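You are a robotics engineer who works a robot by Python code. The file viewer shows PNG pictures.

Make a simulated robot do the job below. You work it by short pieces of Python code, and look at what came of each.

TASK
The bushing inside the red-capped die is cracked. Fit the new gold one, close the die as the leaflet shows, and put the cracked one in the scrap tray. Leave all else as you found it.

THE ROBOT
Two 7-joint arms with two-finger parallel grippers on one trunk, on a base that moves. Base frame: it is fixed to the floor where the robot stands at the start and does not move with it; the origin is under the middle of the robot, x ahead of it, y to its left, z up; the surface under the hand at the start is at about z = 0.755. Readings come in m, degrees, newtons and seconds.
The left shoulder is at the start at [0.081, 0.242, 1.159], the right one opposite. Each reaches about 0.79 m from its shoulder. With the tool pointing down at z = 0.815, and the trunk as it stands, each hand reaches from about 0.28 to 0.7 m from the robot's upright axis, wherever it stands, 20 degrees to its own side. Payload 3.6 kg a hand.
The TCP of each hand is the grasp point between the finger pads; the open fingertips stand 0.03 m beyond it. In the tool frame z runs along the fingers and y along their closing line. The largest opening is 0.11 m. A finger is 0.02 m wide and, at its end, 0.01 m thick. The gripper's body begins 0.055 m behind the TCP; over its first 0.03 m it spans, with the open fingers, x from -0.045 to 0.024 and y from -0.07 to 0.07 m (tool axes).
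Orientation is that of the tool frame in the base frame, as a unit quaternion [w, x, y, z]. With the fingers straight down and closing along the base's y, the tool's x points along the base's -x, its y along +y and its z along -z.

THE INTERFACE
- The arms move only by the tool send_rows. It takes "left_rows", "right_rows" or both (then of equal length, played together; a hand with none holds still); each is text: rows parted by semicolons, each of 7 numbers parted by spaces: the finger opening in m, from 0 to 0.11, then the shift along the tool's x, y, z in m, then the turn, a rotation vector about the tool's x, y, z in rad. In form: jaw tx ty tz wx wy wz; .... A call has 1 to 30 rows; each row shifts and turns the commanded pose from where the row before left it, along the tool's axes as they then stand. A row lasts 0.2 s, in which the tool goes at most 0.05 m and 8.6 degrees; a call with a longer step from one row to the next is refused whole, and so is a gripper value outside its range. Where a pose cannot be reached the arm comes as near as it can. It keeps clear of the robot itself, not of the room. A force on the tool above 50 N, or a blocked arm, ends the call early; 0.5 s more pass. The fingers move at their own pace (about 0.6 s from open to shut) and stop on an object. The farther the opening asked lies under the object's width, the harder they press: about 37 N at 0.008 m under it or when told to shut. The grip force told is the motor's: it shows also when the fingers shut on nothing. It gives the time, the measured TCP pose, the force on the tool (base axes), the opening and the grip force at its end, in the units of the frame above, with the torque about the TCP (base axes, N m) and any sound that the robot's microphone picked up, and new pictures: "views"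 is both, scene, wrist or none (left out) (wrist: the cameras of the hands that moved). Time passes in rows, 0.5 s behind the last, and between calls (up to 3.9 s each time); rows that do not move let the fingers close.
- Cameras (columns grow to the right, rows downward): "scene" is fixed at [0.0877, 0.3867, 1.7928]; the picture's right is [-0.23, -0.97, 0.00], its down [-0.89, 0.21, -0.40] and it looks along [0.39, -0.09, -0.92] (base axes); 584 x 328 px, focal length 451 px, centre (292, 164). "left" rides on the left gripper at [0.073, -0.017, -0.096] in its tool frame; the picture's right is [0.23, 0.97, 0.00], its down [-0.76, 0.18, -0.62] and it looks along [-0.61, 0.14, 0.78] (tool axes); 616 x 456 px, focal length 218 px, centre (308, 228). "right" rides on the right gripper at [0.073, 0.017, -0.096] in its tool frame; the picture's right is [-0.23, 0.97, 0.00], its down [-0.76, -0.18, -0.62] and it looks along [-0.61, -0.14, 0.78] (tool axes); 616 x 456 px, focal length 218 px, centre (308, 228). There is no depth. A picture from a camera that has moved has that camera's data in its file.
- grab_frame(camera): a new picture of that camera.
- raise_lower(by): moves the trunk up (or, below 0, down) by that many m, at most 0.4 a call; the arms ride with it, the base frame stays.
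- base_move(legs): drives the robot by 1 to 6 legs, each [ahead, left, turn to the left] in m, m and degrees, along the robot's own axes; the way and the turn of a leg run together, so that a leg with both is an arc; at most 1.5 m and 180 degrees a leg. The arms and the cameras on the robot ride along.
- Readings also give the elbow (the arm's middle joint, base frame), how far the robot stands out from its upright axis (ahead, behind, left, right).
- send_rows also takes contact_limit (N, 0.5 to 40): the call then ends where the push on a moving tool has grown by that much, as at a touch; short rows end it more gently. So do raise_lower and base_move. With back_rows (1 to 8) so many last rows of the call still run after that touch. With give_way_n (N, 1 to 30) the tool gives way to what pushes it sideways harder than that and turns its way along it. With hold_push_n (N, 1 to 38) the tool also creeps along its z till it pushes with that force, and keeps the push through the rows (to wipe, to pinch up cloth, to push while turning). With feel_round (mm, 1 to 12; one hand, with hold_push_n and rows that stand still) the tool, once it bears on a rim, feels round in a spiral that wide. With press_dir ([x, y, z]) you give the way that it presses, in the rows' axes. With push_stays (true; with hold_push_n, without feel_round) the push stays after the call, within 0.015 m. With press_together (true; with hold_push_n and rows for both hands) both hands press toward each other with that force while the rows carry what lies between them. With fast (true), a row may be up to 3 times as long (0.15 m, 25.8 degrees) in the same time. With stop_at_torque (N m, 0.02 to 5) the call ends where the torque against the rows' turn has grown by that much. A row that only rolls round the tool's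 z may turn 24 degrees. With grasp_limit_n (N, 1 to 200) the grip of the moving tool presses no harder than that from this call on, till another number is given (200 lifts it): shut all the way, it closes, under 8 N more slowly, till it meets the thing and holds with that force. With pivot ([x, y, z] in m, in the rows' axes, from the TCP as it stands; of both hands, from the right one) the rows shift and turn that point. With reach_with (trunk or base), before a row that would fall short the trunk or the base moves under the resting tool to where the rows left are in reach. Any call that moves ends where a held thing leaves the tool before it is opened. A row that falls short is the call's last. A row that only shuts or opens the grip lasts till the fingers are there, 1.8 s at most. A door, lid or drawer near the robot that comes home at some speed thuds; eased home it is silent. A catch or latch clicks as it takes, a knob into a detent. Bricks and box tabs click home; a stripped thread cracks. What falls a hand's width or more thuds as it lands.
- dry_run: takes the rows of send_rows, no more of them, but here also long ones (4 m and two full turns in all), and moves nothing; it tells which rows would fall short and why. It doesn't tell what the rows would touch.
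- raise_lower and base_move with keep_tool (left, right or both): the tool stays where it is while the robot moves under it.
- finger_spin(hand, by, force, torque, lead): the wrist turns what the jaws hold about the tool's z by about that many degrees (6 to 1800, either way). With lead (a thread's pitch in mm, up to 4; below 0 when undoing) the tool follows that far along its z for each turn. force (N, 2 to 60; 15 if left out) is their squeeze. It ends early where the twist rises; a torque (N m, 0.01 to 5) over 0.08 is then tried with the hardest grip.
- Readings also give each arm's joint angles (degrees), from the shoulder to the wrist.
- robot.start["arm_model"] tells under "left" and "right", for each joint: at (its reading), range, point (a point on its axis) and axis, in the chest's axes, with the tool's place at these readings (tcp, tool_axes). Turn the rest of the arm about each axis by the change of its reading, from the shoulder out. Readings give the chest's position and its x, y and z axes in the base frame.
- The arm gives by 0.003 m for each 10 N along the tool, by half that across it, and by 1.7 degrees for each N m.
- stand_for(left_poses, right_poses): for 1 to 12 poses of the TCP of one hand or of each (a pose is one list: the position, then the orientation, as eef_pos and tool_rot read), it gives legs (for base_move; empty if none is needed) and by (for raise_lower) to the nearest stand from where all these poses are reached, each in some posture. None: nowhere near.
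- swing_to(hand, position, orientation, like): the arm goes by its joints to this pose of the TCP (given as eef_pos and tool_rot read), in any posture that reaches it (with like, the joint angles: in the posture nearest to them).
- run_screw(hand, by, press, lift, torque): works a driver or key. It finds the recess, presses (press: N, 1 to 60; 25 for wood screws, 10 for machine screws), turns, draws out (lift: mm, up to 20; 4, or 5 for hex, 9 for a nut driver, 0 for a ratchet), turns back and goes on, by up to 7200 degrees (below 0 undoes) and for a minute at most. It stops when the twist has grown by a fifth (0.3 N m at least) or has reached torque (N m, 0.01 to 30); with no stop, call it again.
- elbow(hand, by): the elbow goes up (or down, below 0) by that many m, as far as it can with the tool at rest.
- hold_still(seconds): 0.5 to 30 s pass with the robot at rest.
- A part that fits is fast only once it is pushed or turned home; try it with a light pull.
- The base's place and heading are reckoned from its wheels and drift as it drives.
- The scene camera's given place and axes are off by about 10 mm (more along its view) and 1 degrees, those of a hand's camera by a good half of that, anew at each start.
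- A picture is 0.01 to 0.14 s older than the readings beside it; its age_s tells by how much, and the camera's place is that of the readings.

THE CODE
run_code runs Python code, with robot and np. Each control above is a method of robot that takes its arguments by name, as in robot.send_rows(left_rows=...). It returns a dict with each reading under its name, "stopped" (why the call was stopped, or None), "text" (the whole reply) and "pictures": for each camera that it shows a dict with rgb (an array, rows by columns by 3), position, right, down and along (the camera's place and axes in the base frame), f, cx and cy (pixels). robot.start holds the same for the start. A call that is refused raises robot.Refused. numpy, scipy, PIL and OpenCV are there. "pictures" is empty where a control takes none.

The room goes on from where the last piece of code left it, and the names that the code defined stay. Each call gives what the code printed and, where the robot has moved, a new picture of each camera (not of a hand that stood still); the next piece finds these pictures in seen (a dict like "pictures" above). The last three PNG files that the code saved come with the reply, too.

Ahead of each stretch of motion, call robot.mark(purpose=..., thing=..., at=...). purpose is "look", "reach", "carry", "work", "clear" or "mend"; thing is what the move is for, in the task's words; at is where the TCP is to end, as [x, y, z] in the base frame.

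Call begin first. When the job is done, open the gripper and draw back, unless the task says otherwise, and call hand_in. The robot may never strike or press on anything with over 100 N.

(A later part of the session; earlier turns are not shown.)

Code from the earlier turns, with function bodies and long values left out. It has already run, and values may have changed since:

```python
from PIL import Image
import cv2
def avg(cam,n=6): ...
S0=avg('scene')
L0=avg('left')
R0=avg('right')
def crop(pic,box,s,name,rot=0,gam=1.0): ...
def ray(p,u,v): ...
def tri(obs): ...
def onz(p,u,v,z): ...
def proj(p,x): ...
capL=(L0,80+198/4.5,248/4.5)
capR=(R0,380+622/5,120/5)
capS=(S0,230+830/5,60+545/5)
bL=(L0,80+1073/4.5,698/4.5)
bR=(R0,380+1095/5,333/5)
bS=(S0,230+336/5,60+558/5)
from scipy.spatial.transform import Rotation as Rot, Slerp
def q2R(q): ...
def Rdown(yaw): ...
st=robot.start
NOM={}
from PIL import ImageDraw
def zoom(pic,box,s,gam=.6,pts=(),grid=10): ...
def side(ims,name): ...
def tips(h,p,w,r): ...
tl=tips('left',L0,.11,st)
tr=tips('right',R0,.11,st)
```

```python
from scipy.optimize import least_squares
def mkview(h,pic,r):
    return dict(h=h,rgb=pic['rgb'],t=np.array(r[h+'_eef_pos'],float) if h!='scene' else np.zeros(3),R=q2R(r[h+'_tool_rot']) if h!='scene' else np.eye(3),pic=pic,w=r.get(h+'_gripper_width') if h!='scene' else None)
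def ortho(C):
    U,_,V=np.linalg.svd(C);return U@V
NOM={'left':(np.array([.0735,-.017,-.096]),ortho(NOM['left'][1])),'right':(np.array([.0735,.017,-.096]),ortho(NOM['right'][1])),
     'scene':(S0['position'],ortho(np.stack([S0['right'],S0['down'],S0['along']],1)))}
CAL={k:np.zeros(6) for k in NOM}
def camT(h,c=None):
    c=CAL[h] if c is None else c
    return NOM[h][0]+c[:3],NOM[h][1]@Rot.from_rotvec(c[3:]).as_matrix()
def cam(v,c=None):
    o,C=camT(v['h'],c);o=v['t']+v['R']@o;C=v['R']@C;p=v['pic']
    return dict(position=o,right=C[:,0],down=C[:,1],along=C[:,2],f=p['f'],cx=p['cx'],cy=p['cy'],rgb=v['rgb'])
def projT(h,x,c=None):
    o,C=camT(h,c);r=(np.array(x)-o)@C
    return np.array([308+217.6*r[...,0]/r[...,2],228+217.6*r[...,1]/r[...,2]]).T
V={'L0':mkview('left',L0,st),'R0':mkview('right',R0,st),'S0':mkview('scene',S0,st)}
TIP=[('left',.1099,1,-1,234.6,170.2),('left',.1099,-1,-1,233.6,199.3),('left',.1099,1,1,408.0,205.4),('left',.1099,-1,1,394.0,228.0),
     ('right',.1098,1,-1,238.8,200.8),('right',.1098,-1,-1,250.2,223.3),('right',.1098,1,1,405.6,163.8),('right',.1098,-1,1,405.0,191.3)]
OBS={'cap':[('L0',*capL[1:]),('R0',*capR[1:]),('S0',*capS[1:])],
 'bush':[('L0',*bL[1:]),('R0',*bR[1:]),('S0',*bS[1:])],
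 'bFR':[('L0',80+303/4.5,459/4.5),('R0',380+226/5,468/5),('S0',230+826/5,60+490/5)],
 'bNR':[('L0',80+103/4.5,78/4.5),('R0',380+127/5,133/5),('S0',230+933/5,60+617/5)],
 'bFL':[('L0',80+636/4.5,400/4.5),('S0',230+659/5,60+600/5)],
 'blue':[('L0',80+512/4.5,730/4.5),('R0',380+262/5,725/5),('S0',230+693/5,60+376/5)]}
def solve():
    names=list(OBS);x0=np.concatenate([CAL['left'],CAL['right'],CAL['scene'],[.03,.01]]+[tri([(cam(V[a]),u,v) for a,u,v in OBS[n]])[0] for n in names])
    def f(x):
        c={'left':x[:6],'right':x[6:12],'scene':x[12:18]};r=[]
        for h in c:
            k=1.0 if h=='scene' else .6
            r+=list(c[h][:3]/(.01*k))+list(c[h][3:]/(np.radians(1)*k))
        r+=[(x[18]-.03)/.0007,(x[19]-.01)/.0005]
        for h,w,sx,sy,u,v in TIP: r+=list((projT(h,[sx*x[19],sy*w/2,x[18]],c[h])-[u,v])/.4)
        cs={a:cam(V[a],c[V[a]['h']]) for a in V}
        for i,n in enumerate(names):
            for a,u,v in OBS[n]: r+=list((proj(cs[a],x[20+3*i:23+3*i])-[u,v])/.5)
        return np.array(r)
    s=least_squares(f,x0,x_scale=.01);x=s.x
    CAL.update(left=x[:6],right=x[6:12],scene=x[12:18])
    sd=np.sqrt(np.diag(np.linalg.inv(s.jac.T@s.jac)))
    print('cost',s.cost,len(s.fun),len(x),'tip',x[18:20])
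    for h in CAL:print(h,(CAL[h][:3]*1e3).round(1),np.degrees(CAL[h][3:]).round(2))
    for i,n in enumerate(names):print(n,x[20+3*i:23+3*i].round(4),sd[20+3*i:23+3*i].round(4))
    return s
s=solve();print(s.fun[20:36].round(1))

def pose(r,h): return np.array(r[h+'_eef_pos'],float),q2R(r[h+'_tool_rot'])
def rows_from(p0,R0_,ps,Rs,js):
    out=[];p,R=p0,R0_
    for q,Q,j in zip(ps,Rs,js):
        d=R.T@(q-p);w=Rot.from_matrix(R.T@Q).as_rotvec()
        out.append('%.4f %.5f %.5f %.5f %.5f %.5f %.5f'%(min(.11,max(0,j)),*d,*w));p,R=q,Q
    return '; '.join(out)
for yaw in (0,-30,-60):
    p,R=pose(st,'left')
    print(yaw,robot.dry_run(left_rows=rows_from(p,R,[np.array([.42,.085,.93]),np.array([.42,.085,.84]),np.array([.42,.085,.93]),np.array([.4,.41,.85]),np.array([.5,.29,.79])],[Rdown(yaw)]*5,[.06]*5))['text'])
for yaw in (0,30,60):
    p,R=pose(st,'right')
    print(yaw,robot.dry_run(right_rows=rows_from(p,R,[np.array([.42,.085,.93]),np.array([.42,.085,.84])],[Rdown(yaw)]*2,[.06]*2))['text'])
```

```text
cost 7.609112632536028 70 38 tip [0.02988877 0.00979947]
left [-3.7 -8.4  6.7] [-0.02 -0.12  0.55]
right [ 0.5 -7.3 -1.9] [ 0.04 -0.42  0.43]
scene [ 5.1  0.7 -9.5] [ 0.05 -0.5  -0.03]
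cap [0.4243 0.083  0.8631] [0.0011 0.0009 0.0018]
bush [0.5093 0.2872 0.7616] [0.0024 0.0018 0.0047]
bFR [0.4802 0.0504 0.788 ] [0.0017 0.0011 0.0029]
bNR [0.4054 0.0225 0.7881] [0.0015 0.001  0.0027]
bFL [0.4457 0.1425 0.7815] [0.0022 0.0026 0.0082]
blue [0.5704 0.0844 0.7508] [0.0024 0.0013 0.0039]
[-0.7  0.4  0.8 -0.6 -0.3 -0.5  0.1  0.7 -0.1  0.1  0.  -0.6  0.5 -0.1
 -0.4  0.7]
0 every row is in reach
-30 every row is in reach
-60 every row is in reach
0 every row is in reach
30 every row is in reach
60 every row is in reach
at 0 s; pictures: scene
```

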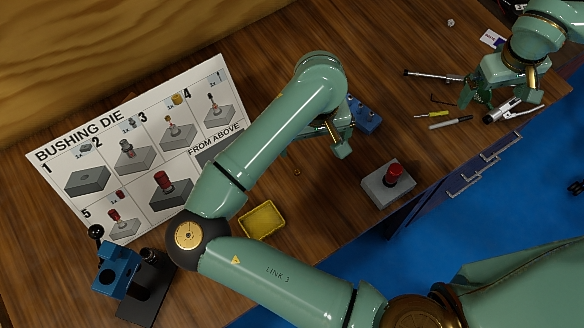

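```python
LAST=dict(st)
def plan(h,wps,vmax=.04,blend=.03,jaw0=None,nmin=2,start=None):
    """wps: list of (pos, yaw or R or None, jaw or None). Rounded polyline with eased speed."""
    p0,R0_=start if start is not None else pose(LAST,h)
    j0=JAW[h] if jaw0 is None else jaw0
    Ps=[p0];Rs=[R0_];Js=[j0]
    for p,y,j in wps:
        Ps.append(np.array(p,float));Rs.append(Rs[-1] if y is None else (y if isinstance(y,np.ndarray) else Rdown(y)));Js.append(Js[-1] if j is None else j)
    n=len(Ps);pts=[];ks=[]
    L=[max(1e-6,np.linalg.norm(Ps[i+1]-Ps[i])) for i in range(n-1)]
    bl=[0]+[min(blend,L[i-1]/2,L[i]/2) for i in range(1,n-1)]+[0]
    for i in range(n-1):
        a=bl[i]/L[i];b=1-bl[i+1]/L[i]
        for s in np.linspace(a,b,40): pts.append(Ps[i]+s*(Ps[i+1]-Ps[i]));ks.append(i+s)
        if i<n-2:
            A=Ps[i]+b*(Ps[i+1]-Ps[i]);c=bl[i+1]/L[i+1];B=Ps[i+1]+c*(Ps[i+2]-Ps[i+1])
            for s in np.linspace(0,1,22)[1:-1]:
                pts.append((1-s)**2*A+2*s*(1-s)*Ps[i+1]+s*s*B);ks.append((i+b)*(1-s)+(i+1+c)*s)
    pts=np.array(pts);ks=np.clip(np.array(ks),0,n-1)
    sl=Slerp(np.arange(n),Rot.from_matrix(Rs));RR=sl(ks)
    cost=np.maximum(np.linalg.norm(np.diff(pts,axis=0),axis=1)/vmax,(RR[:-1].inv()*RR[1:]).magnitude()/np.radians(7.5))+1e-9
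    cs=np.r_[0,np.cumsum(cost)];T=cs[-1]
    N=nmin
    while True:
        i=np.arange(N);w=np.minimum(1,np.minimum(i+.7,N-i-.5)/2.2)
        if T/w.sum()<=1:break
        N+=1
    s=np.cumsum(w)/w.sum()*T
    k=np.interp(s,cs,ks)
    ps=np.stack([np.interp(s,cs,pts[:,d]) for d in range(3)],1)
    return p0,R0_,list(ps),list(sl(np.clip(k,0,n-1)).as_matrix()),list(np.interp(k,np.arange(n),Js))
def pad(pl,before=0,after=0,j0=None):
    p0,R0_,ps,Rs,js=pl
    return p0,R0_,[p0]*before+ps+[ps[-1]]*after,[R0_]*before+Rs+[Rs[-1]]*after,[js[0] if j0 is None else j0]*before+js+[js[-1]]*after
JAW={'left':.11,'right':.11}
def show(r,hs=('left','right')):
    print('t',r['time_s'],'stopped:',r['stopped'])
    for h in hs:
        R=q2R(r[h+'_tool_rot'])
        print(' ',h,r[h+'_eef_pos'],'yaw %.1f'%np.degrees(np.arctan2(-R[0,1],R[1,1])),'z',R[:,2].round(3),'F',r[h+'_contact_force'],'M',r[h+'_moment'],'w',r[h+'_gripper_width'],'g',r[h+'_grasp_force'])
    for l in r['text'].split('\n'):
        if not any(l.startswith(k) for k in ('time_s','left_','right_','trunk','robot x','stands','chest')): print('  >',l)
def run(left=None,right=None,**kw):
    a={}
    if left is not None and right is not None:
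        n=max(len(left[2]),len(right[2]));left=pad(left,0,n-len(left[2]));right=pad(right,0,n-len(right[2]))
    for h,pl in (('left',left),('right',right)):
        if pl is not None: a[h+'_rows']=rows_from(*pl)
    r=robot.send_rows(**a,**kw)
    for h,pl in (('left',left),('right',right)):
        if pl is not None: JAW[h]=pl[4][-1]
    LAST.update(r);show(r,[h for h,pl in (('left',left),('right',right)) if pl is not None]);return r
def snap(h,name,n=4):
    V[name]=mkview(h,avg(h,n),LAST);return V[name]
robot.mark(purpose='reach',thing='red cap of the die',at=[.424,.083,.868])
r=run(left=plan('left',[([.424,.083,.96],-25,.065),([.424,.083,.915],-25,.06)],blend=.04))
snap('left','L1');snap('right','R1');snap('scene','S1')
print(r['left_joint angles'],r['left_elbow'])
zoom(V['L1'],(200,100,420,290),5,gam=.8,grid=20,pts=[proj(cam(V['L1']),[.4243,.083,.8631])]).save('a.png')
zoom(V['R1'],(380,0,616,200),5,gam=.8,grid=20).save('b.png')
```

```text
t 2.9 stopped: None
  left [0.4233, 0.0852, 0.915] yaw -25.1 z [ 0.     0.002 -1.   ] F [0.0, -0.3, -0.1] M [0.02, 0.01, 0.03] w 0.0601 g 0.0
  > left joints allow a turn about the tool's z of: [290.0, -80.0]
[82.5, 28.3, -80.4, 113.3, 117.3, -120.1, 98.9] [0.3585, 0.3652, 1.0749]
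at 3 s; pictures: scene, left, a.png, b.png
```

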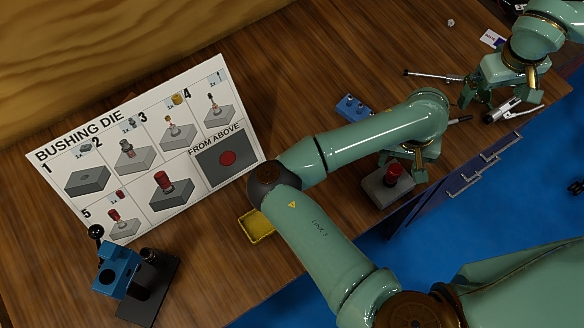

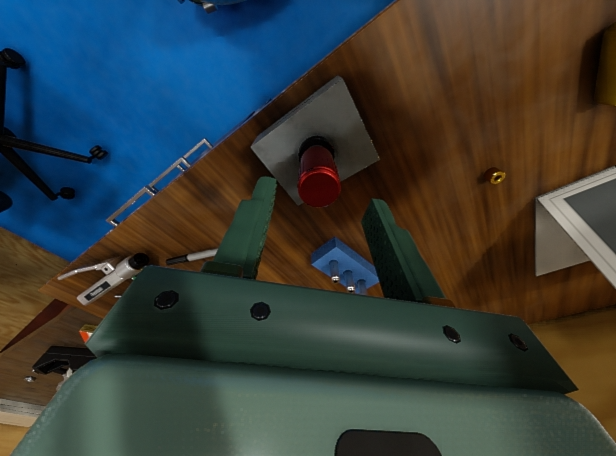

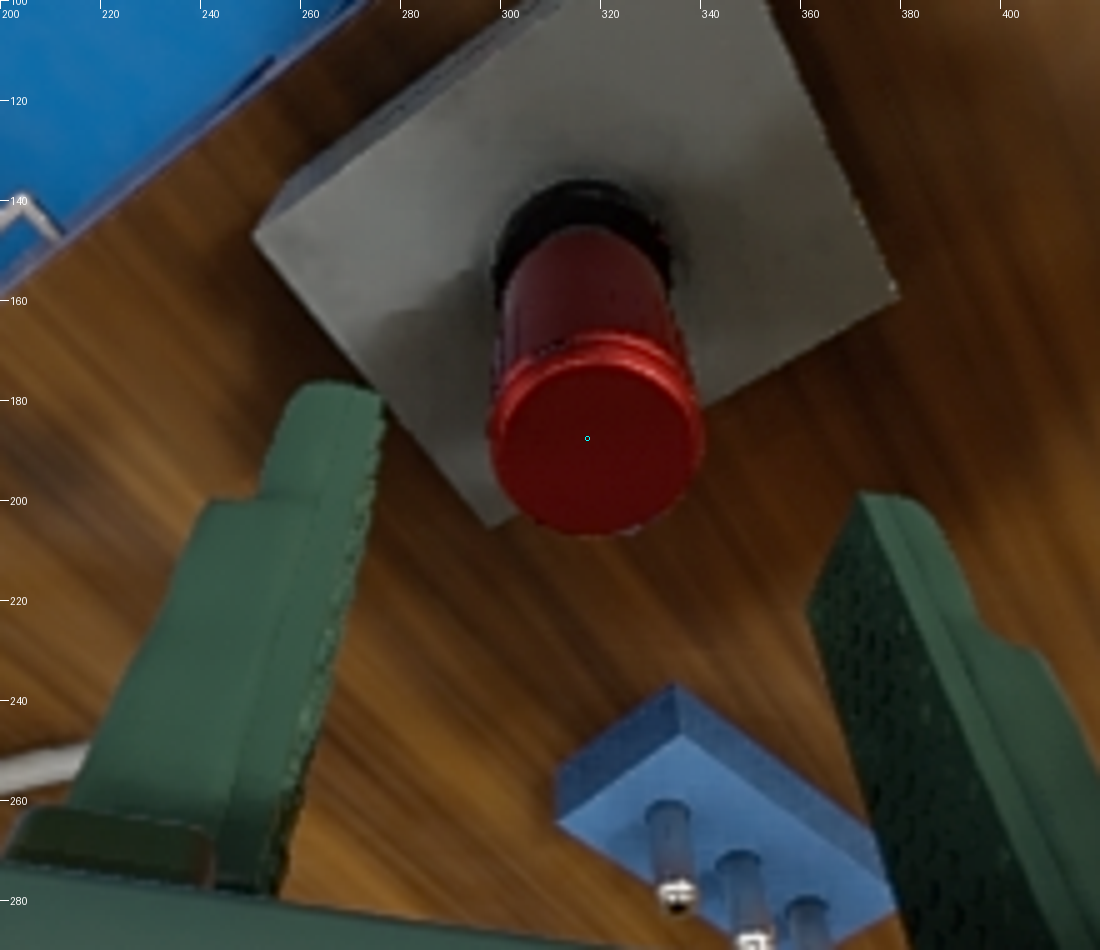

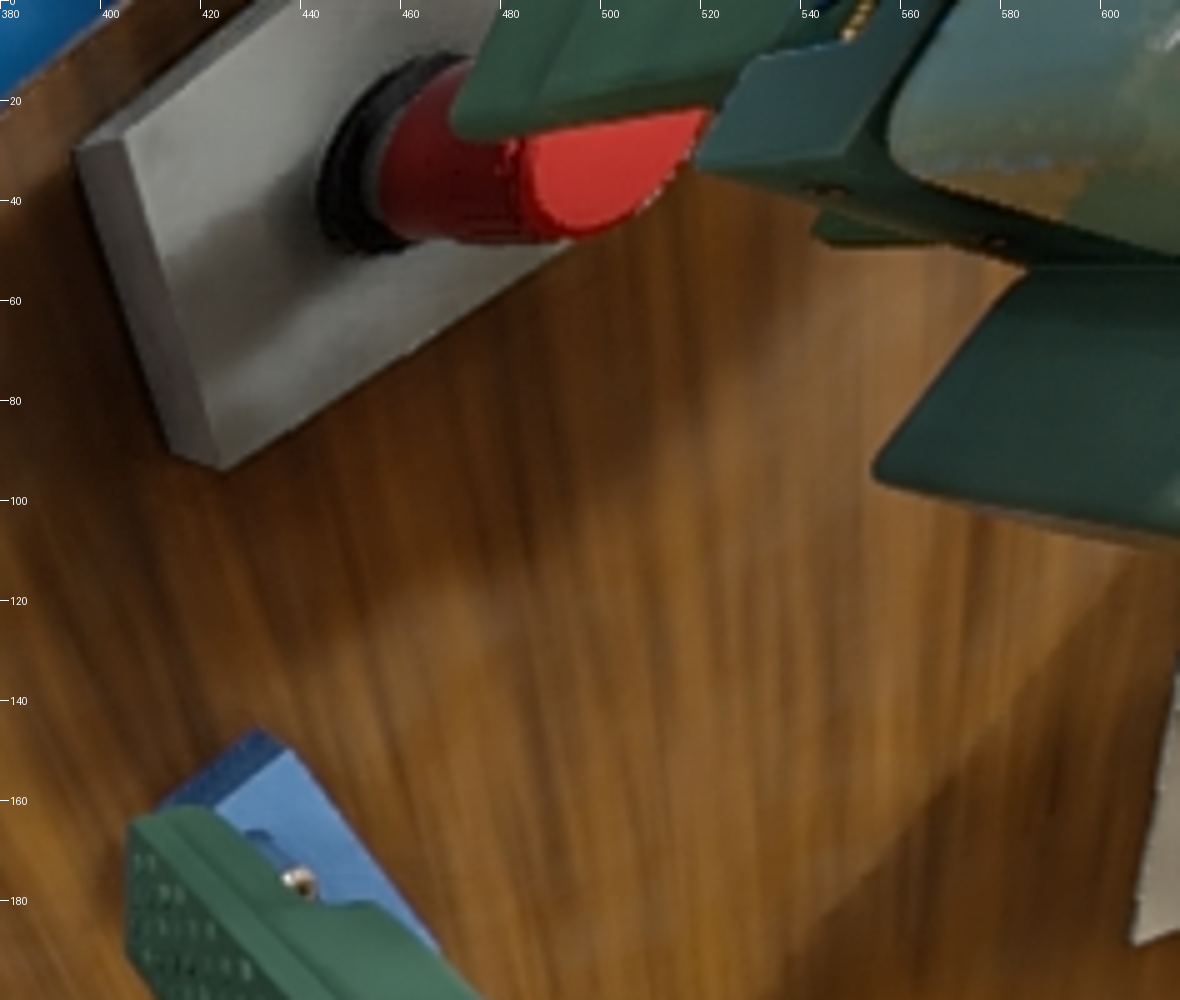

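```python
print(r['text'])
for k in ('L0','L1','R0','R1'):
    v=V[k];p=v['pic'];C=np.stack([p['right'],p['down'],p['along']],1)
    print(k,v['t'],p['position'],(v['R'].T@(p['position']-v['t'])).round(4),(v['R'].T@C).round(4).ravel())
g=robot.grab_frame(camera='left');print(g['text'],g.keys())
side([zoom(V['L1'],(235,60,395,220),5,gam=.7),zoom(V['L1'],(475,155,520,200),8,gam=.7)],'a.png')
side([zoom(V['L1'],(245,165,305,235),10,gam=.6),zoom(V['L1'],(345,185,405,255),10,gam=.6)],'b.png')
```

```text
time_s: 2.9
left_eef_pos: [0.4233, 0.0852, 0.915]
left_tool_rot: [0.0, 0.217, 0.976, 0.001]
left_contact_force: [0.0, -0.3, -0.1]
left_moment: [0.02, 0.01, 0.03]
left_gripper_width: 0.0601
left_grasp_force: 0.0
left_joint angles: [82.5, 28.3, -80.4, 113.3, 117.3, -120.1, 98.9]
left_elbow: [0.3585, 0.3652, 1.0749]
right_eef_pos: [0.4777, -0.1018, 1.0312]
right_tool_rot: [0.0, 0.0, 1.0, 0.0]
right_contact_force: [-0.3, 0.7, 0.6]
right_moment: [0.01, -0.02, 0.02]
right_gripper_width: 0.1098
right_grasp_force: 0.1
right_joint angles: [123.7, 26.9, -108.7, 101.9, -98.8, 94.6, -138.9]
right_elbow: [0.3509, -0.3579, 1.2666]
left joints allow a turn about the tool's z of: [290.0, -80.0]
trunk travel left (down, up): [-0.275, 0.488]
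robot x, y, heading: [-0.0004, 0.0005, -0.2]
stands out: [0.535, 0.274, 0.426, 0.426]
chest position: [0.0616, -0.001, 1.1629]
chest axes: [[0.9852, 0.0, -0.1716], [0.0, 1.0, 0.0], [0.1716, 0.0, 0.9852]]
L0 [0.4585 0.2668 1.0216] [0.3844 0.2512 1.1179] [ 0.0739 -0.0157 -0.0964] [ 2.272e-01 -7.627e-01 -6.056e-01  9.738e-01  1.776e-01  1.418e-01
 -6.000e-04 -6.220e-01  7.830e-01]
L1 [0.4233 0.0852 0.915 ] [0.3491 0.0998 1.012 ] [ 0.0734 -0.018  -0.097 ] [ 0.2267 -0.7623 -0.6063  0.974   0.1762  0.1426 -0.0019 -0.6228  0.7823]
R0 [ 0.4778 -0.102   1.0309] [ 0.4033 -0.0844  1.1265] [ 0.0745  0.0176 -0.0956] [-2.286e-01 -7.622e-01 -6.057e-01  9.735e-01 -1.791e-01 -1.421e-01
 -1.000e-04 -6.221e-01  7.829e-01]
R1 [ 0.4777 -0.1018  1.0312] [ 0.4033 -0.0841  1.1268] [ 0.0744  0.0177 -0.0956] [-2.287e-01 -7.626e-01 -6.052e-01  9.735e-01 -1.792e-01 -1.421e-01
 -1.000e-04 -6.216e-01  7.833e-01]
taken dict_keys(['stopped', 'text', 'taken', 'pictures'])
at 3 s; pictures: a.png, b.png
```

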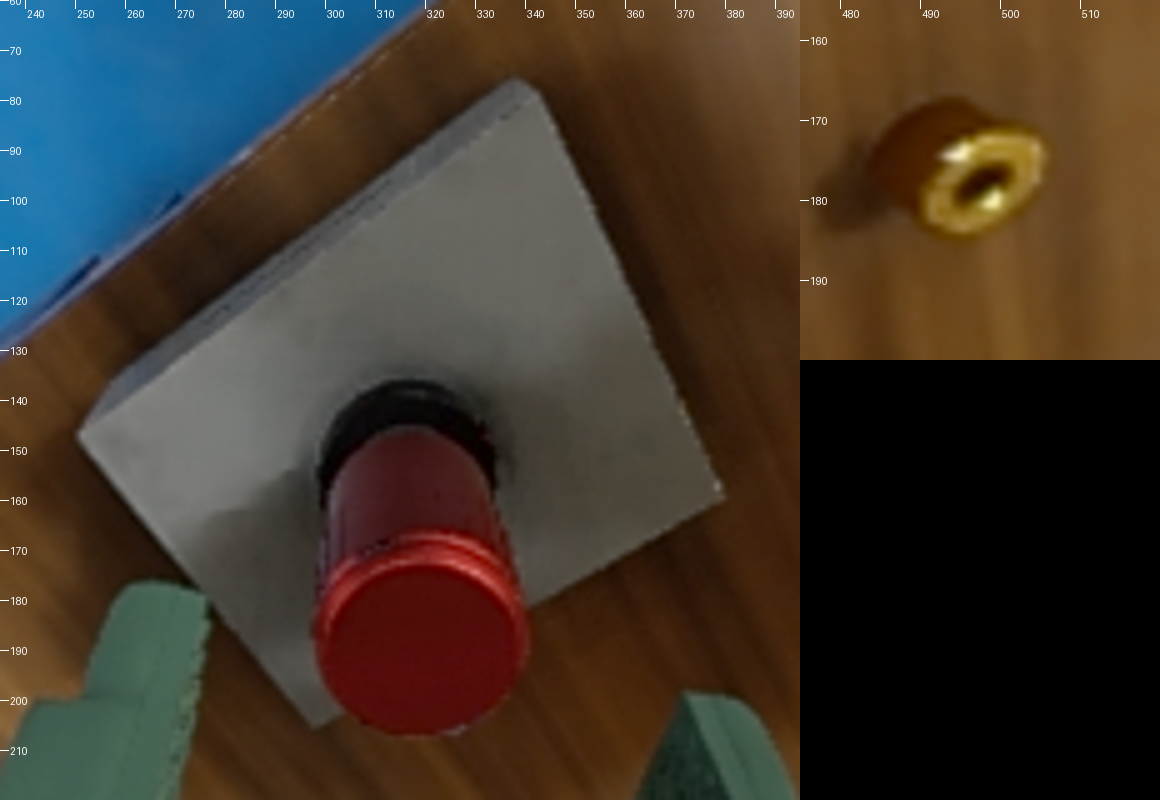

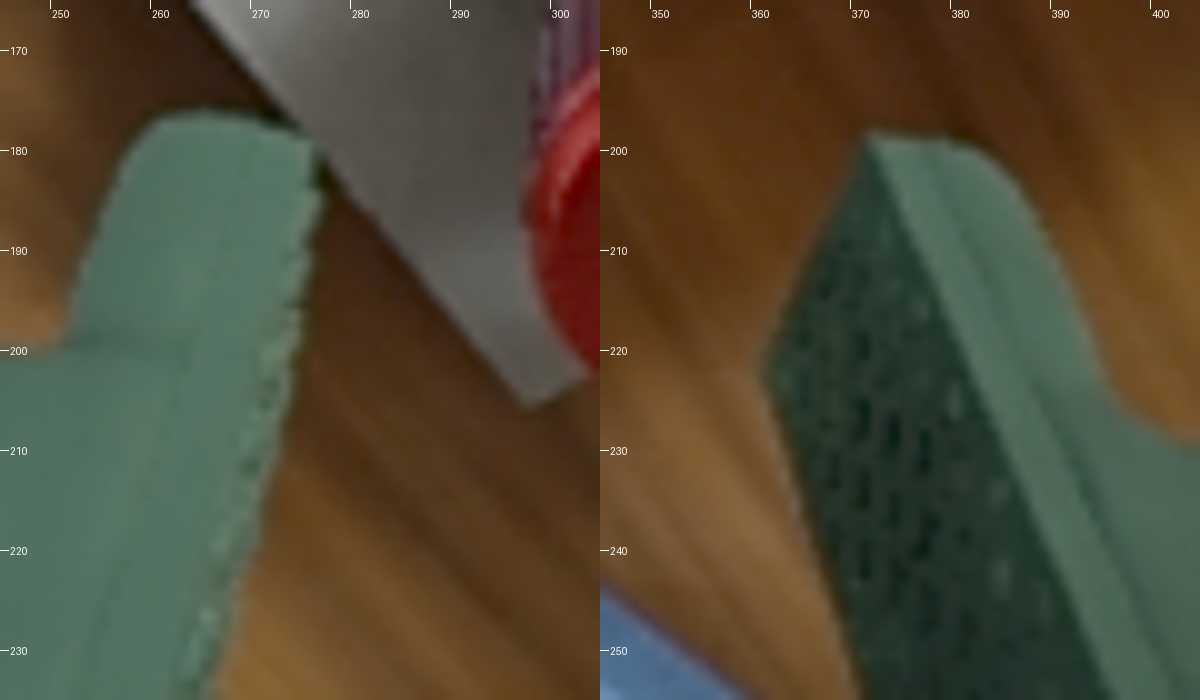

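```python
az=np.radians(13.12);el=np.radians(38.48)
def Cn(s):
    right=np.array([s*np.sin(az),np.cos(az),0]);along=np.array([-np.sin(el)*np.cos(az),s*np.sin(el)*np.sin(az),np.cos(el)])
    return np.stack([right,np.cross(along,right),along],1)
NOM['left']=(np.array([.0733,-.0171,-.096]),Cn(1));NOM['right']=(np.array([.0733,.0171,-.096]),Cn(-1))
def cpose(h,p):
    C=ortho(np.stack([p['right'],p['down'],p['along']],1));R=C@NOM[h][1].T
    return p['position']-R@NOM[h][0],R
def mkview(h,pic,r):
    t,R=cpose(h,pic) if h!='scene' else (np.zeros(3),np.eye(3))
    return dict(h=h,rgb=pic['rgb'],t=t,R=R,pic=pic,w=r.get(h+'_gripper_width') if h!='scene' else None)
for k,v in V.items():
    if v['h']!='scene': v['t'],v['R']=cpose(v['h'],v['pic']);print(k,v['t'].round(4),v['R'][:,2].round(4))
def pose(r,h): return cpose(h,robot.grab_frame(camera=h)['pictures'][h])
TIP+=[('left',.0601,1,-1,276.8,179.0),('left',.0601,1,1,371.6,198.0),('left',.0601,-1,1,360.8,222.3)]
OBS['cap'].append(('L1',318.8,189.7));OBS['bush'].append(('L1',498.1,177.7))
OBS['bFR'].append(('L1',298.0,205.8));OBS['bNR'].append(('L1',250.3,147.0));OBS['bFL'].append(('L1',380.0,159.4));OBS['blue'].append(('L1',335.0,236.5))
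OBS['blueT']=[('L1',311.2,264.5),('L0',80+378/4.5,804/4.5),('S0',230+762/5,60+293/5)]
OBS['bNRb']=[('L1',257.2,136.0),('R0',380+75/5,150/5)]
s=solve();print(s.fun[20:].round(1))
```

```text
L0 [0.4579 0.2682 1.022 ] [ 1.5e-03  5.0e-04 -1.0e+00]
R0 [ 0.4766 -0.1016  1.0305] [-1.e-04  2.e-04 -1.e+00]
L1 [0.4229 0.0846 0.9161] [ 0.0015  0.0036 -1.    ]
R1 [ 0.4765 -0.1013  1.0307] [-8.e-04  3.e-04 -1.e+00]
cost 17.638103729833087 98 44 tip [0.02987662 0.00982079]
left [-2.4 -6.5  6.7] [-0.25 -0.8   0.22]
right [ 1.5 -8.3 -1.6] [-0.21 -0.13  0.73]
scene [  4.3   3.  -11.5] [ 0.27 -0.32  0.11]
cap [0.4242 0.0831 0.8659] [0.0005 0.0003 0.001 ]
bush [0.5089 0.2856 0.767 ] [0.0011 0.001  0.0015]
bFR [0.4798 0.0505 0.7928] [0.0008 0.0005 0.0012]
bNR [0.4053 0.0225 0.7923] [0.0006 0.0005 0.0013]
bFL [0.4446 0.1442 0.7922] [0.0008 0.0005 0.0015]
blue [0.5691 0.0841 0.7562] [0.0012 0.0007 0.0014]
blueT [0.5996 0.0409 0.7766] [0.0018 0.0011 0.002 ]
bNRb [0.4055 0.0221 0.7563] [0.0007 0.0005 0.0017]
[-0.7  0.   1.2 -1.4 -0.1  0.3  0.1  1.5 -0.1  0.5  0.2 -0.2  0.4 -0.6
 -0.8  0.   0.4 -0.3  0.4  0.4 -0.9  0.1 -0.8  1.2  0.8  0.7 -0.5  0.7
 -0.6 -1.5 -0.1  0.8 -0.  -0.1  0.4  0.3  0.  -0.3 -0.1 -0.   0.4  0.5
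 -0.1 -0.3 -0.3 -0.6 -0.6 -0.1 -0.5 -0.1 -0.2  0.2  0.9  0.   0.1  0.1
  0.3 -1.3  0.  -0.6  0.3 -0.4 -0.   0.4 -0.1  1.  -0.2  0.7  0.3 -0.2
 -0.1 -0.3  0.2 -0.7  0.4  0.6 -0.5 -0.6]
at 3 s; pictures: none, as the robot has not moved
```

```python
DIE=np.array([.4242,.0831])
pl=plan('left',[([*DIE,.90],-25,.048),([*DIE,.869],-25,.04)],vmax=.02)
pl[2].append(pl[2][-1]);pl[3].append(pl[3][-1]);pl[4].append(0.0)
r=run(left=pad(pl,0,2),grasp_limit_n=25)
v=snap('left','L2');print(v['t'].round(4),v['R'][:,2].round(4))
zoom(V['L2'],(230,90,400,290),5,gam=.7,grid=20).save('a.png')
```

```text
t 5.5 stopped: None
  left [0.4245, 0.0821, 0.8693] yaw -24.8 z [-0.002 -0.002 -1.   ] F [1.2, -1.0, 1.2] M [0.01, -0.06, -0.04] w 0.0297 g 21.7
  > left joints allow a turn about the tool's z of: [280.0, -80.0]
[0.4244 0.0827 0.8699] [-0.0019 -0.0024 -1.    ]
at 6 s; pictures: scene, left, a.png
```

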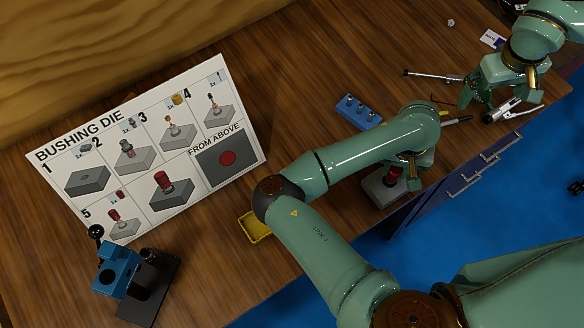

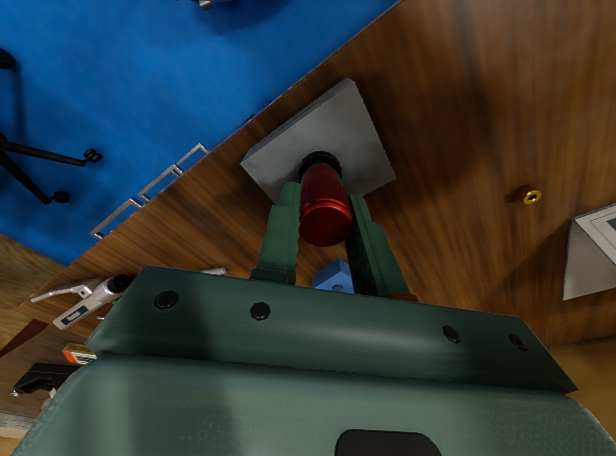

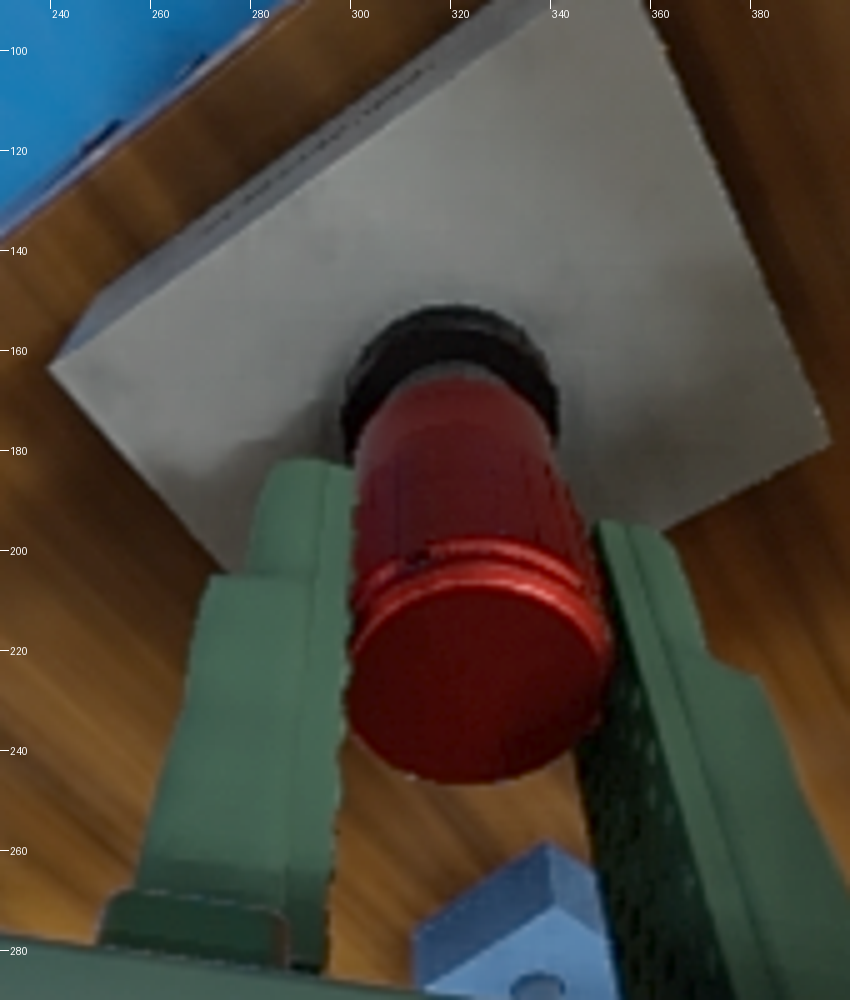

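```python
def straight(h,d,n,jaw=None,R=None):
    p,R0_=pose(LAST,h);j=JAW[h] if jaw is None else jaw
    sl=Slerp([0,1],Rot.from_matrix([R0_,R0_ if R is None else R]))
    return p,R0_,[p+np.array(d)*(i+1)/n for i in range(n)],[sl((i+1)/n).as_matrix() for i in range(n)],[j]*n
CAPGRIP=V['L2']['t'].copy()
robot.mark(purpose='work',thing='red cap of the die',at=[*DIE,.88])
r=run(left=straight('left',[0,0,.010],5),contact_limit=6)
v=snap('left','L3');print(v['t'].round(4),v['R'][:,2].round(4))
side([zoom(V['L2'],(230,70,400,290),3.5,gam=.7,grid=20),zoom(V['L3'],(230,70,400,290),3.5,gam=.7,grid=20)],'a.png')
snap('right','R3');zoom(V['R3'],(380,0,616,200),5,gam=.8,grid=20).save('b.png')
```

```text
t 6.6 stopped: stopped in row 3 (left hand): the force on the tool changed by as much as was asked; the commanded pose now lies on the row's line, as far along as the tool got
  left [0.4245, 0.0821, 0.8693] yaw -24.8 z [-0.002 -0.002 -1.   ] F [1.4, -1.5, 0.3] M [0.03, -0.04, 0.02] w 0.0297 g 21.9
  > left joints allow a turn about the tool's z of: [280.0, -80.0]
  > stopped in row 3 (left hand): the force on the tool changed by as much as was asked; the commanded pose now lies on the row's line, as far along as the tool got
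[0.4245 0.0827 0.8699] [-0.002  -0.0024 -1.    ]
at 7 s; pictures: scene, a.png, b.png
```

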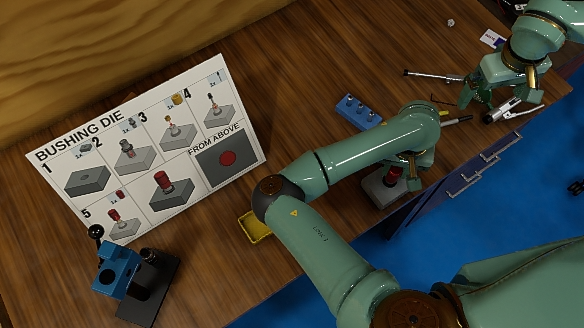

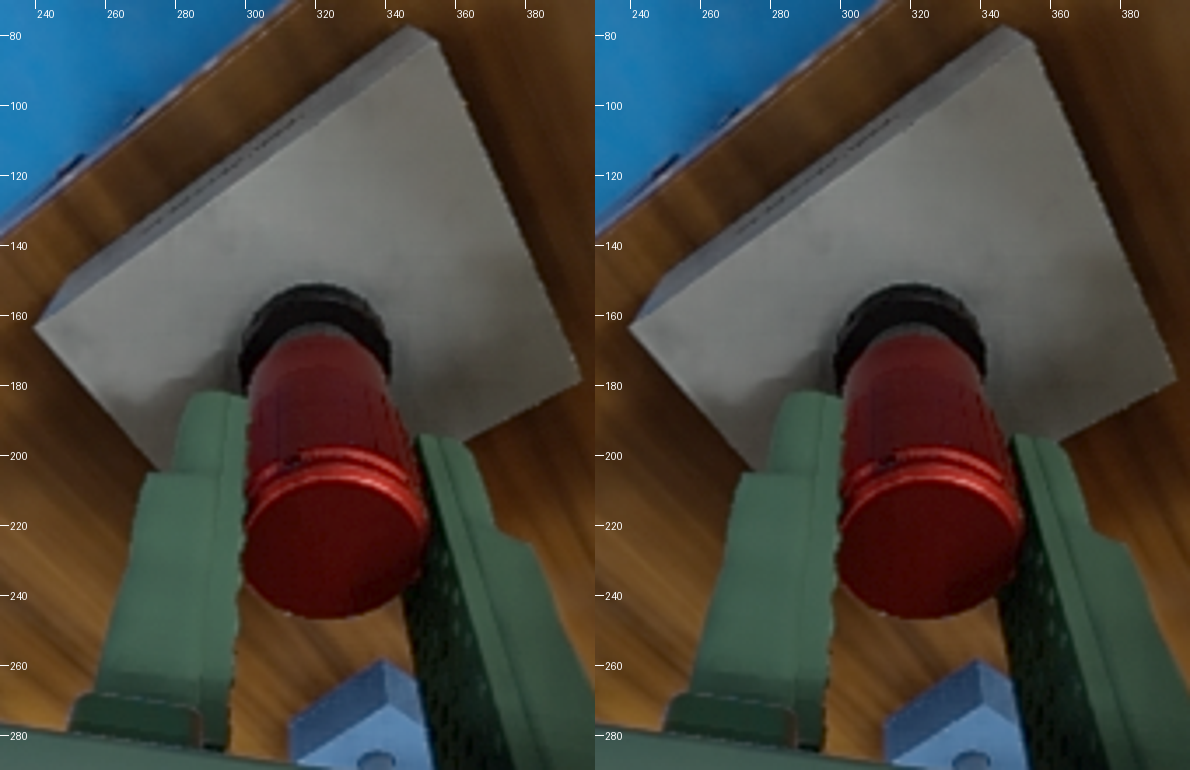

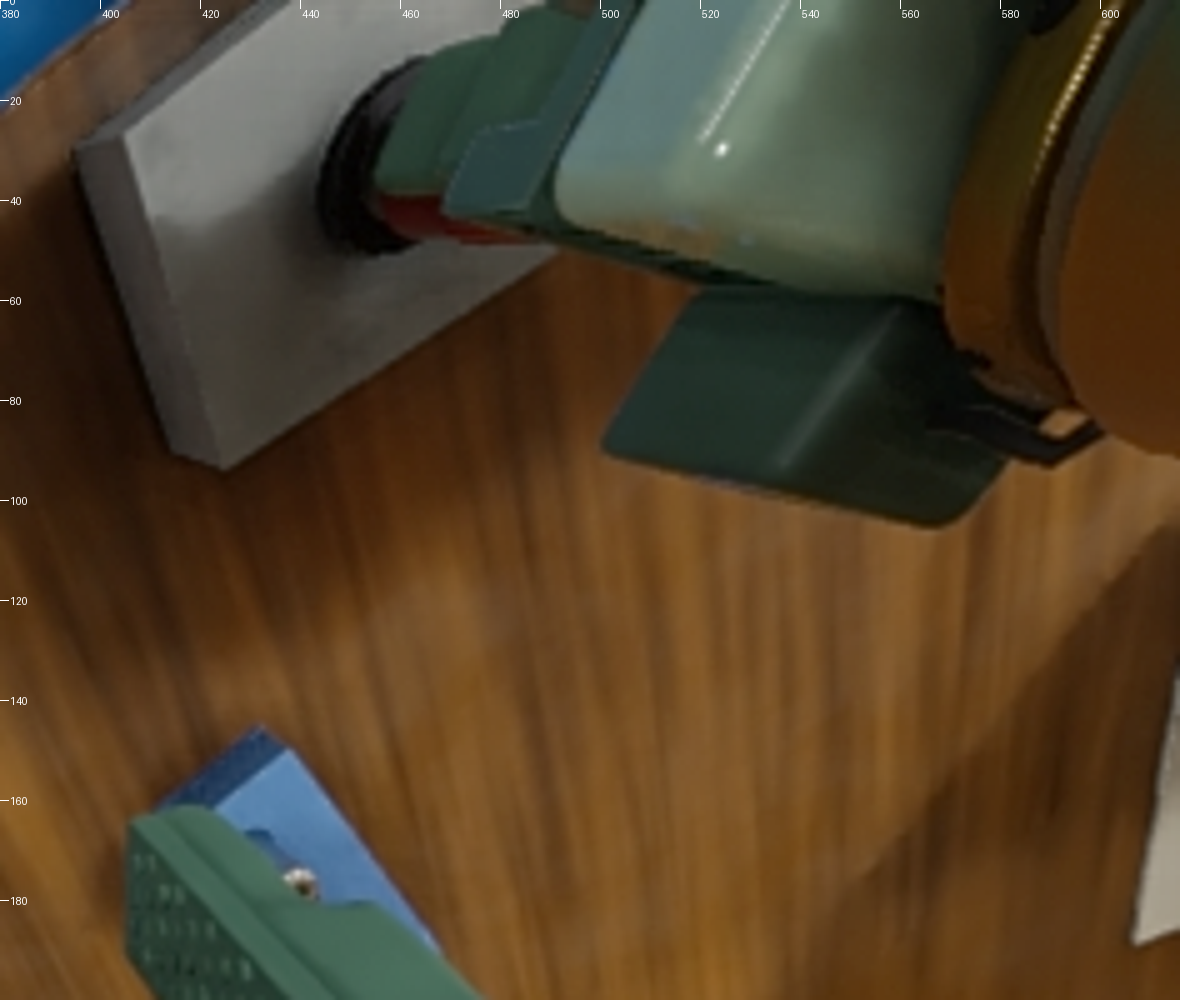

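```python
S3=avg('scene',12)
# rectify leaflet
src=np.float32([[25.5,155],[220.5,53],[266.5,162],[122,247]])
dst=np.float32([[0,0],[1400,0],[1400,880],[0,880]])
H=cv2.getPerspectiveTransform(src-.5,dst)
Image.fromarray(cv2.warpPerspective((255*(S3['rgb']/255.)**.75).astype(np.uint8),H,(1400,880),flags=cv2.INTER_LANCZOS4)).save('a.png')
zoom(S3,(190,125,270,195),14,gam=.7).save('b.png')
```

```text
at 7 s; pictures: a.png, b.png
```

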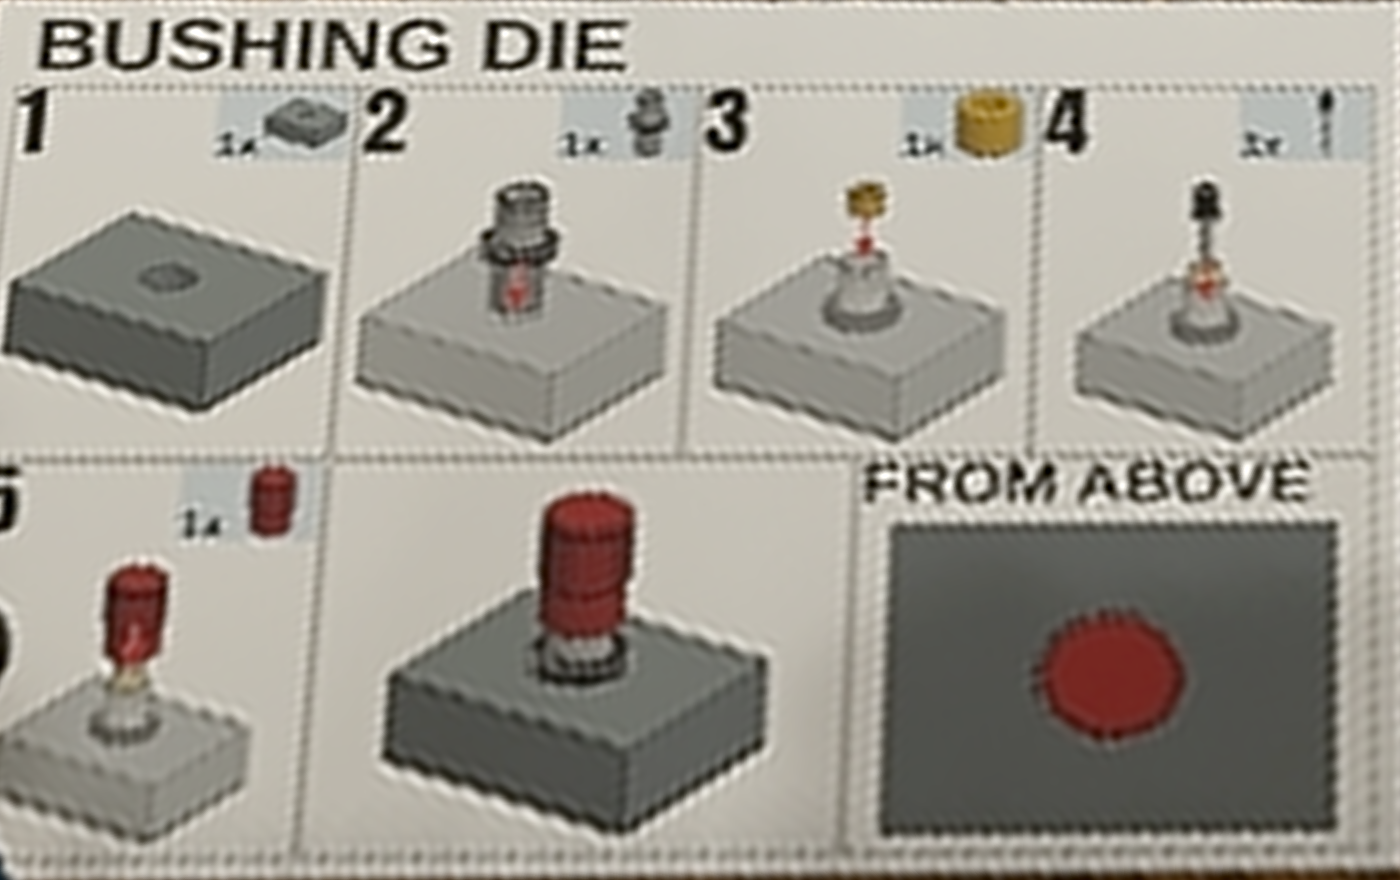

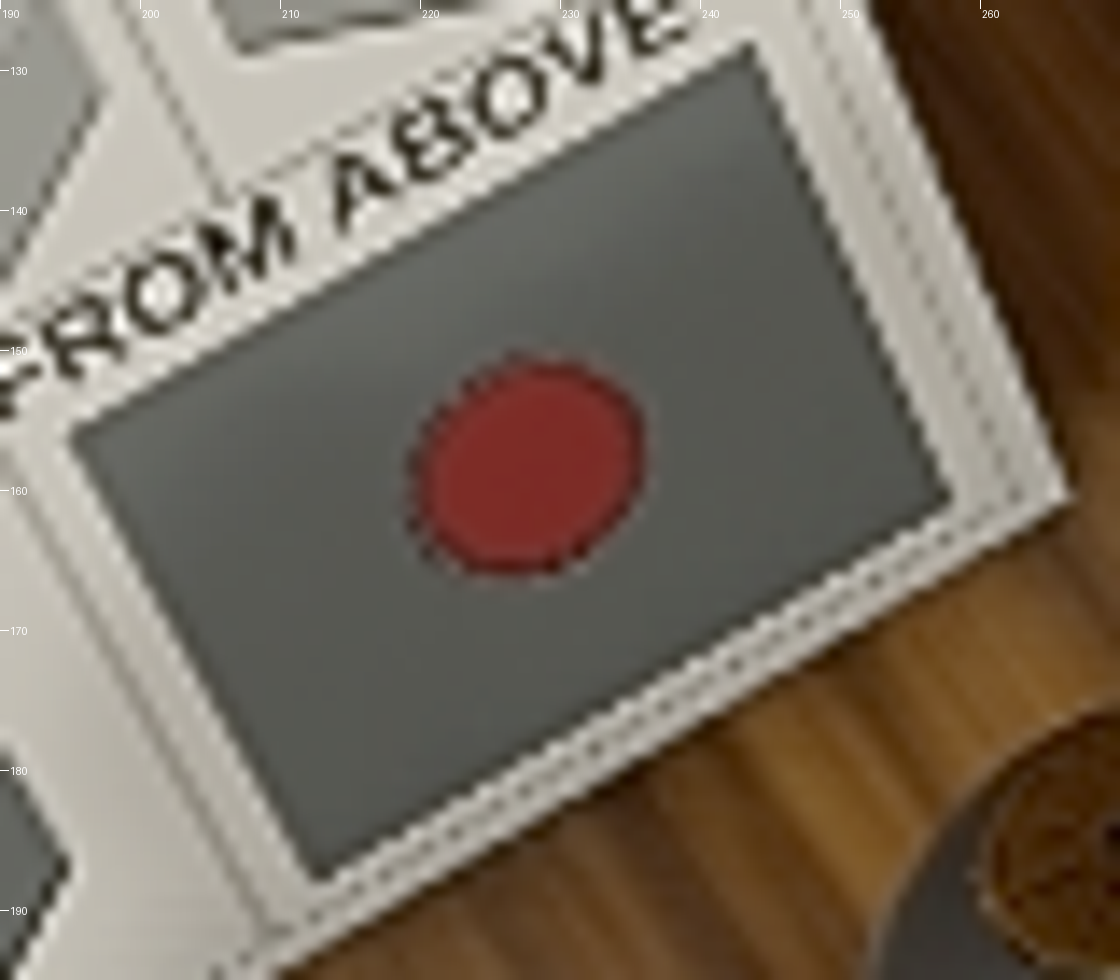

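```python
r=run(left=straight('left',[0,0,.012],8),contact_limit=16)
v=snap('left','L3');print(v['t'].round(4),v['R'][:,2].round(4))
side([zoom(V['L2'],(230,70,400,290),3.5,gam=.7,grid=20),zoom(V['L3'],(230,70,400,290),3.5,gam=.7,grid=20)],'a.png')
snap('right','R3');zoom(V['R3'],(380,0,616,200),5,gam=.8,grid=20).save('b.png')
```

```text
t 8.2 stopped: stopped in row 6 (left hand): the force on the tool changed by as much as was asked; the commanded pose now lies on the row's line, as far along as the tool got
  left [0.4246, 0.0822, 0.8693] yaw -24.8 z [-0.002  0.    -1.   ] F [-1.6, -2.0, -0.6] M [0.07, -0.01, -0.04] w 0.0297 g 21.3
  > left joints allow a turn about the tool's z of: [280.0, -80.0]
  > stopped in row 6 (left hand): the force on the tool changed by as much as was asked; the commanded pose now lies on the row's line, as far along as the tool got
[0.4245 0.0827 0.87  ] [-0.002 -0.001 -1.   ]
at 8 s; pictures: scene, a.png, b.png
```

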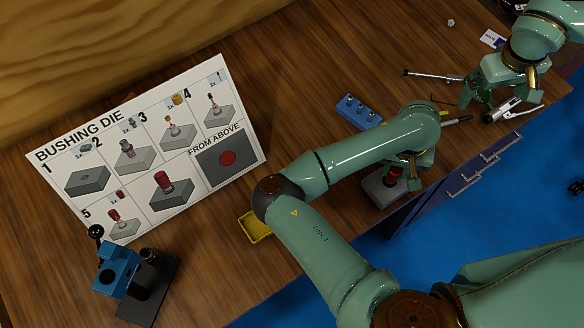

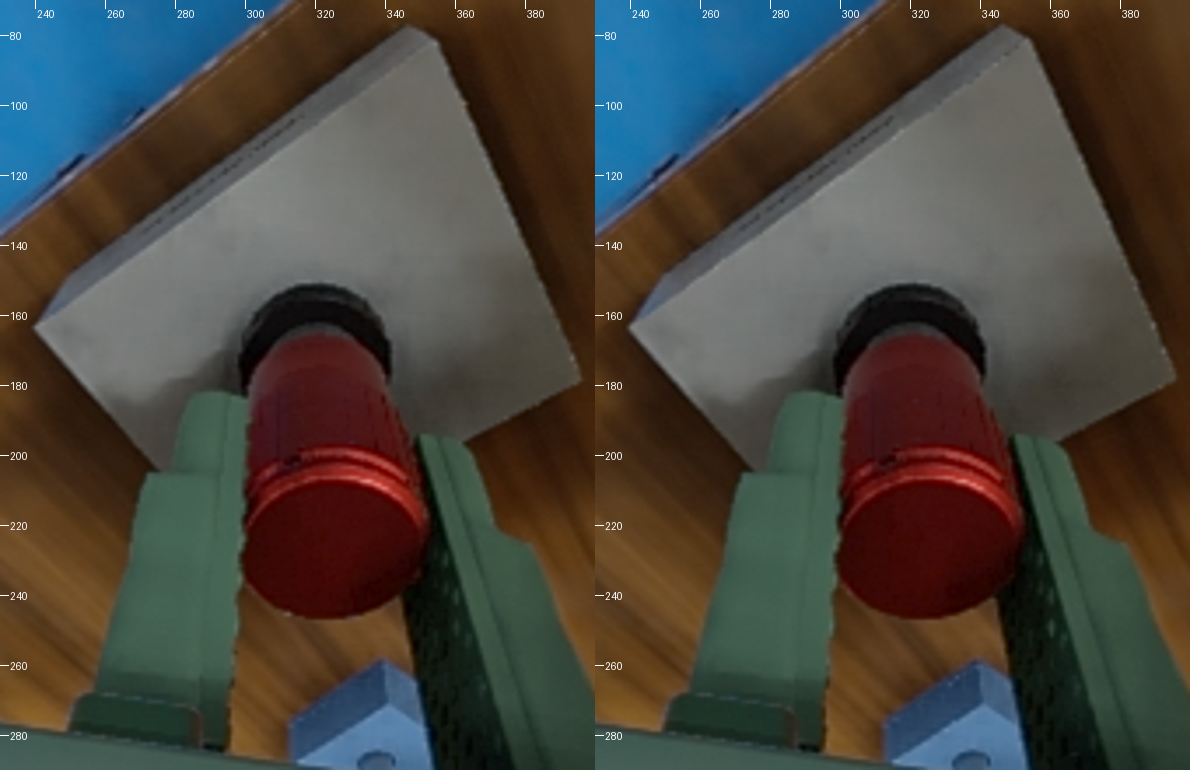

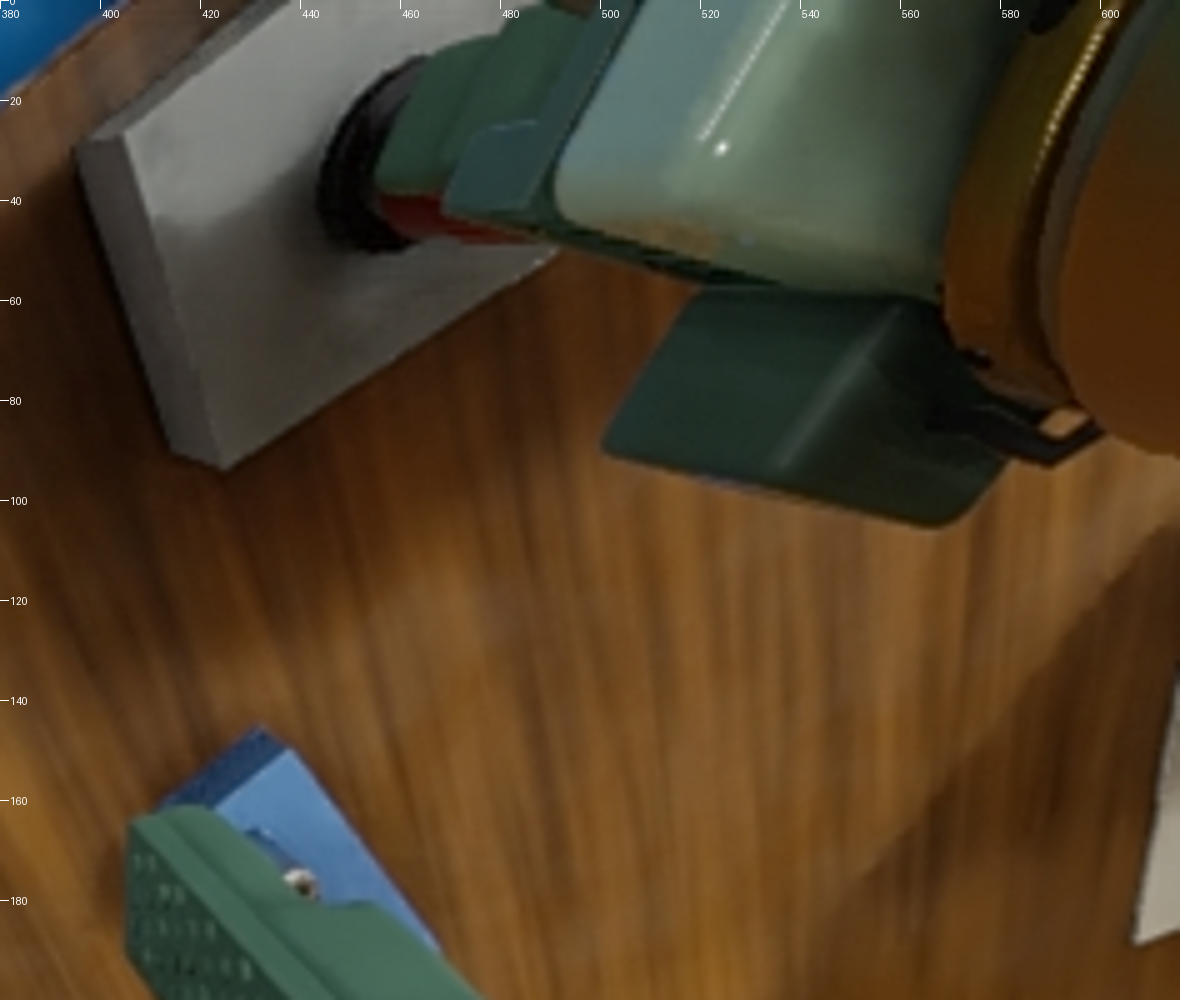

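```python
def rollrows(deg,n,jaw,dz=0): return '; '.join(['%.4f 0 0 %.5f 0 0 %.5f'%(jaw,dz/n,np.radians(deg)/n)]*n)
r=robot.send_rows(left_rows=rollrows(-24,6,0),stop_at_torque=0.4);LAST.update(r);show(r,['left'])
v=snap('left','L4');print(v['t'].round(4),v['R'][:,2].round(4))
side([zoom(V['L3'],(230,70,400,290),3.5,gam=.7,grid=20),zoom(V['L4'],(230,70,400,290),3.5,gam=.7,grid=20)],'a.png')
snap('right','R4');zoom(V['R4'],(380,0,616,200),5,gam=.8,grid=20).save('b.png')
```

```text
t 10.2 stopped: None
  left [0.4248, 0.0826, 0.8694] yaw -0.9 z [-0.004  0.    -1.   ] F [-2.3, 2.7, 0.6] M [-0.01, 0.0, -0.05] w 0.0297 g 21.9
  > left joints allow a turn about the tool's z of: [310.0, -60.0]
[0.4249 0.083  0.8708] [-0.004   0.0013 -1.    ]
at 10 s; pictures: scene, left, a.png, b.png
```

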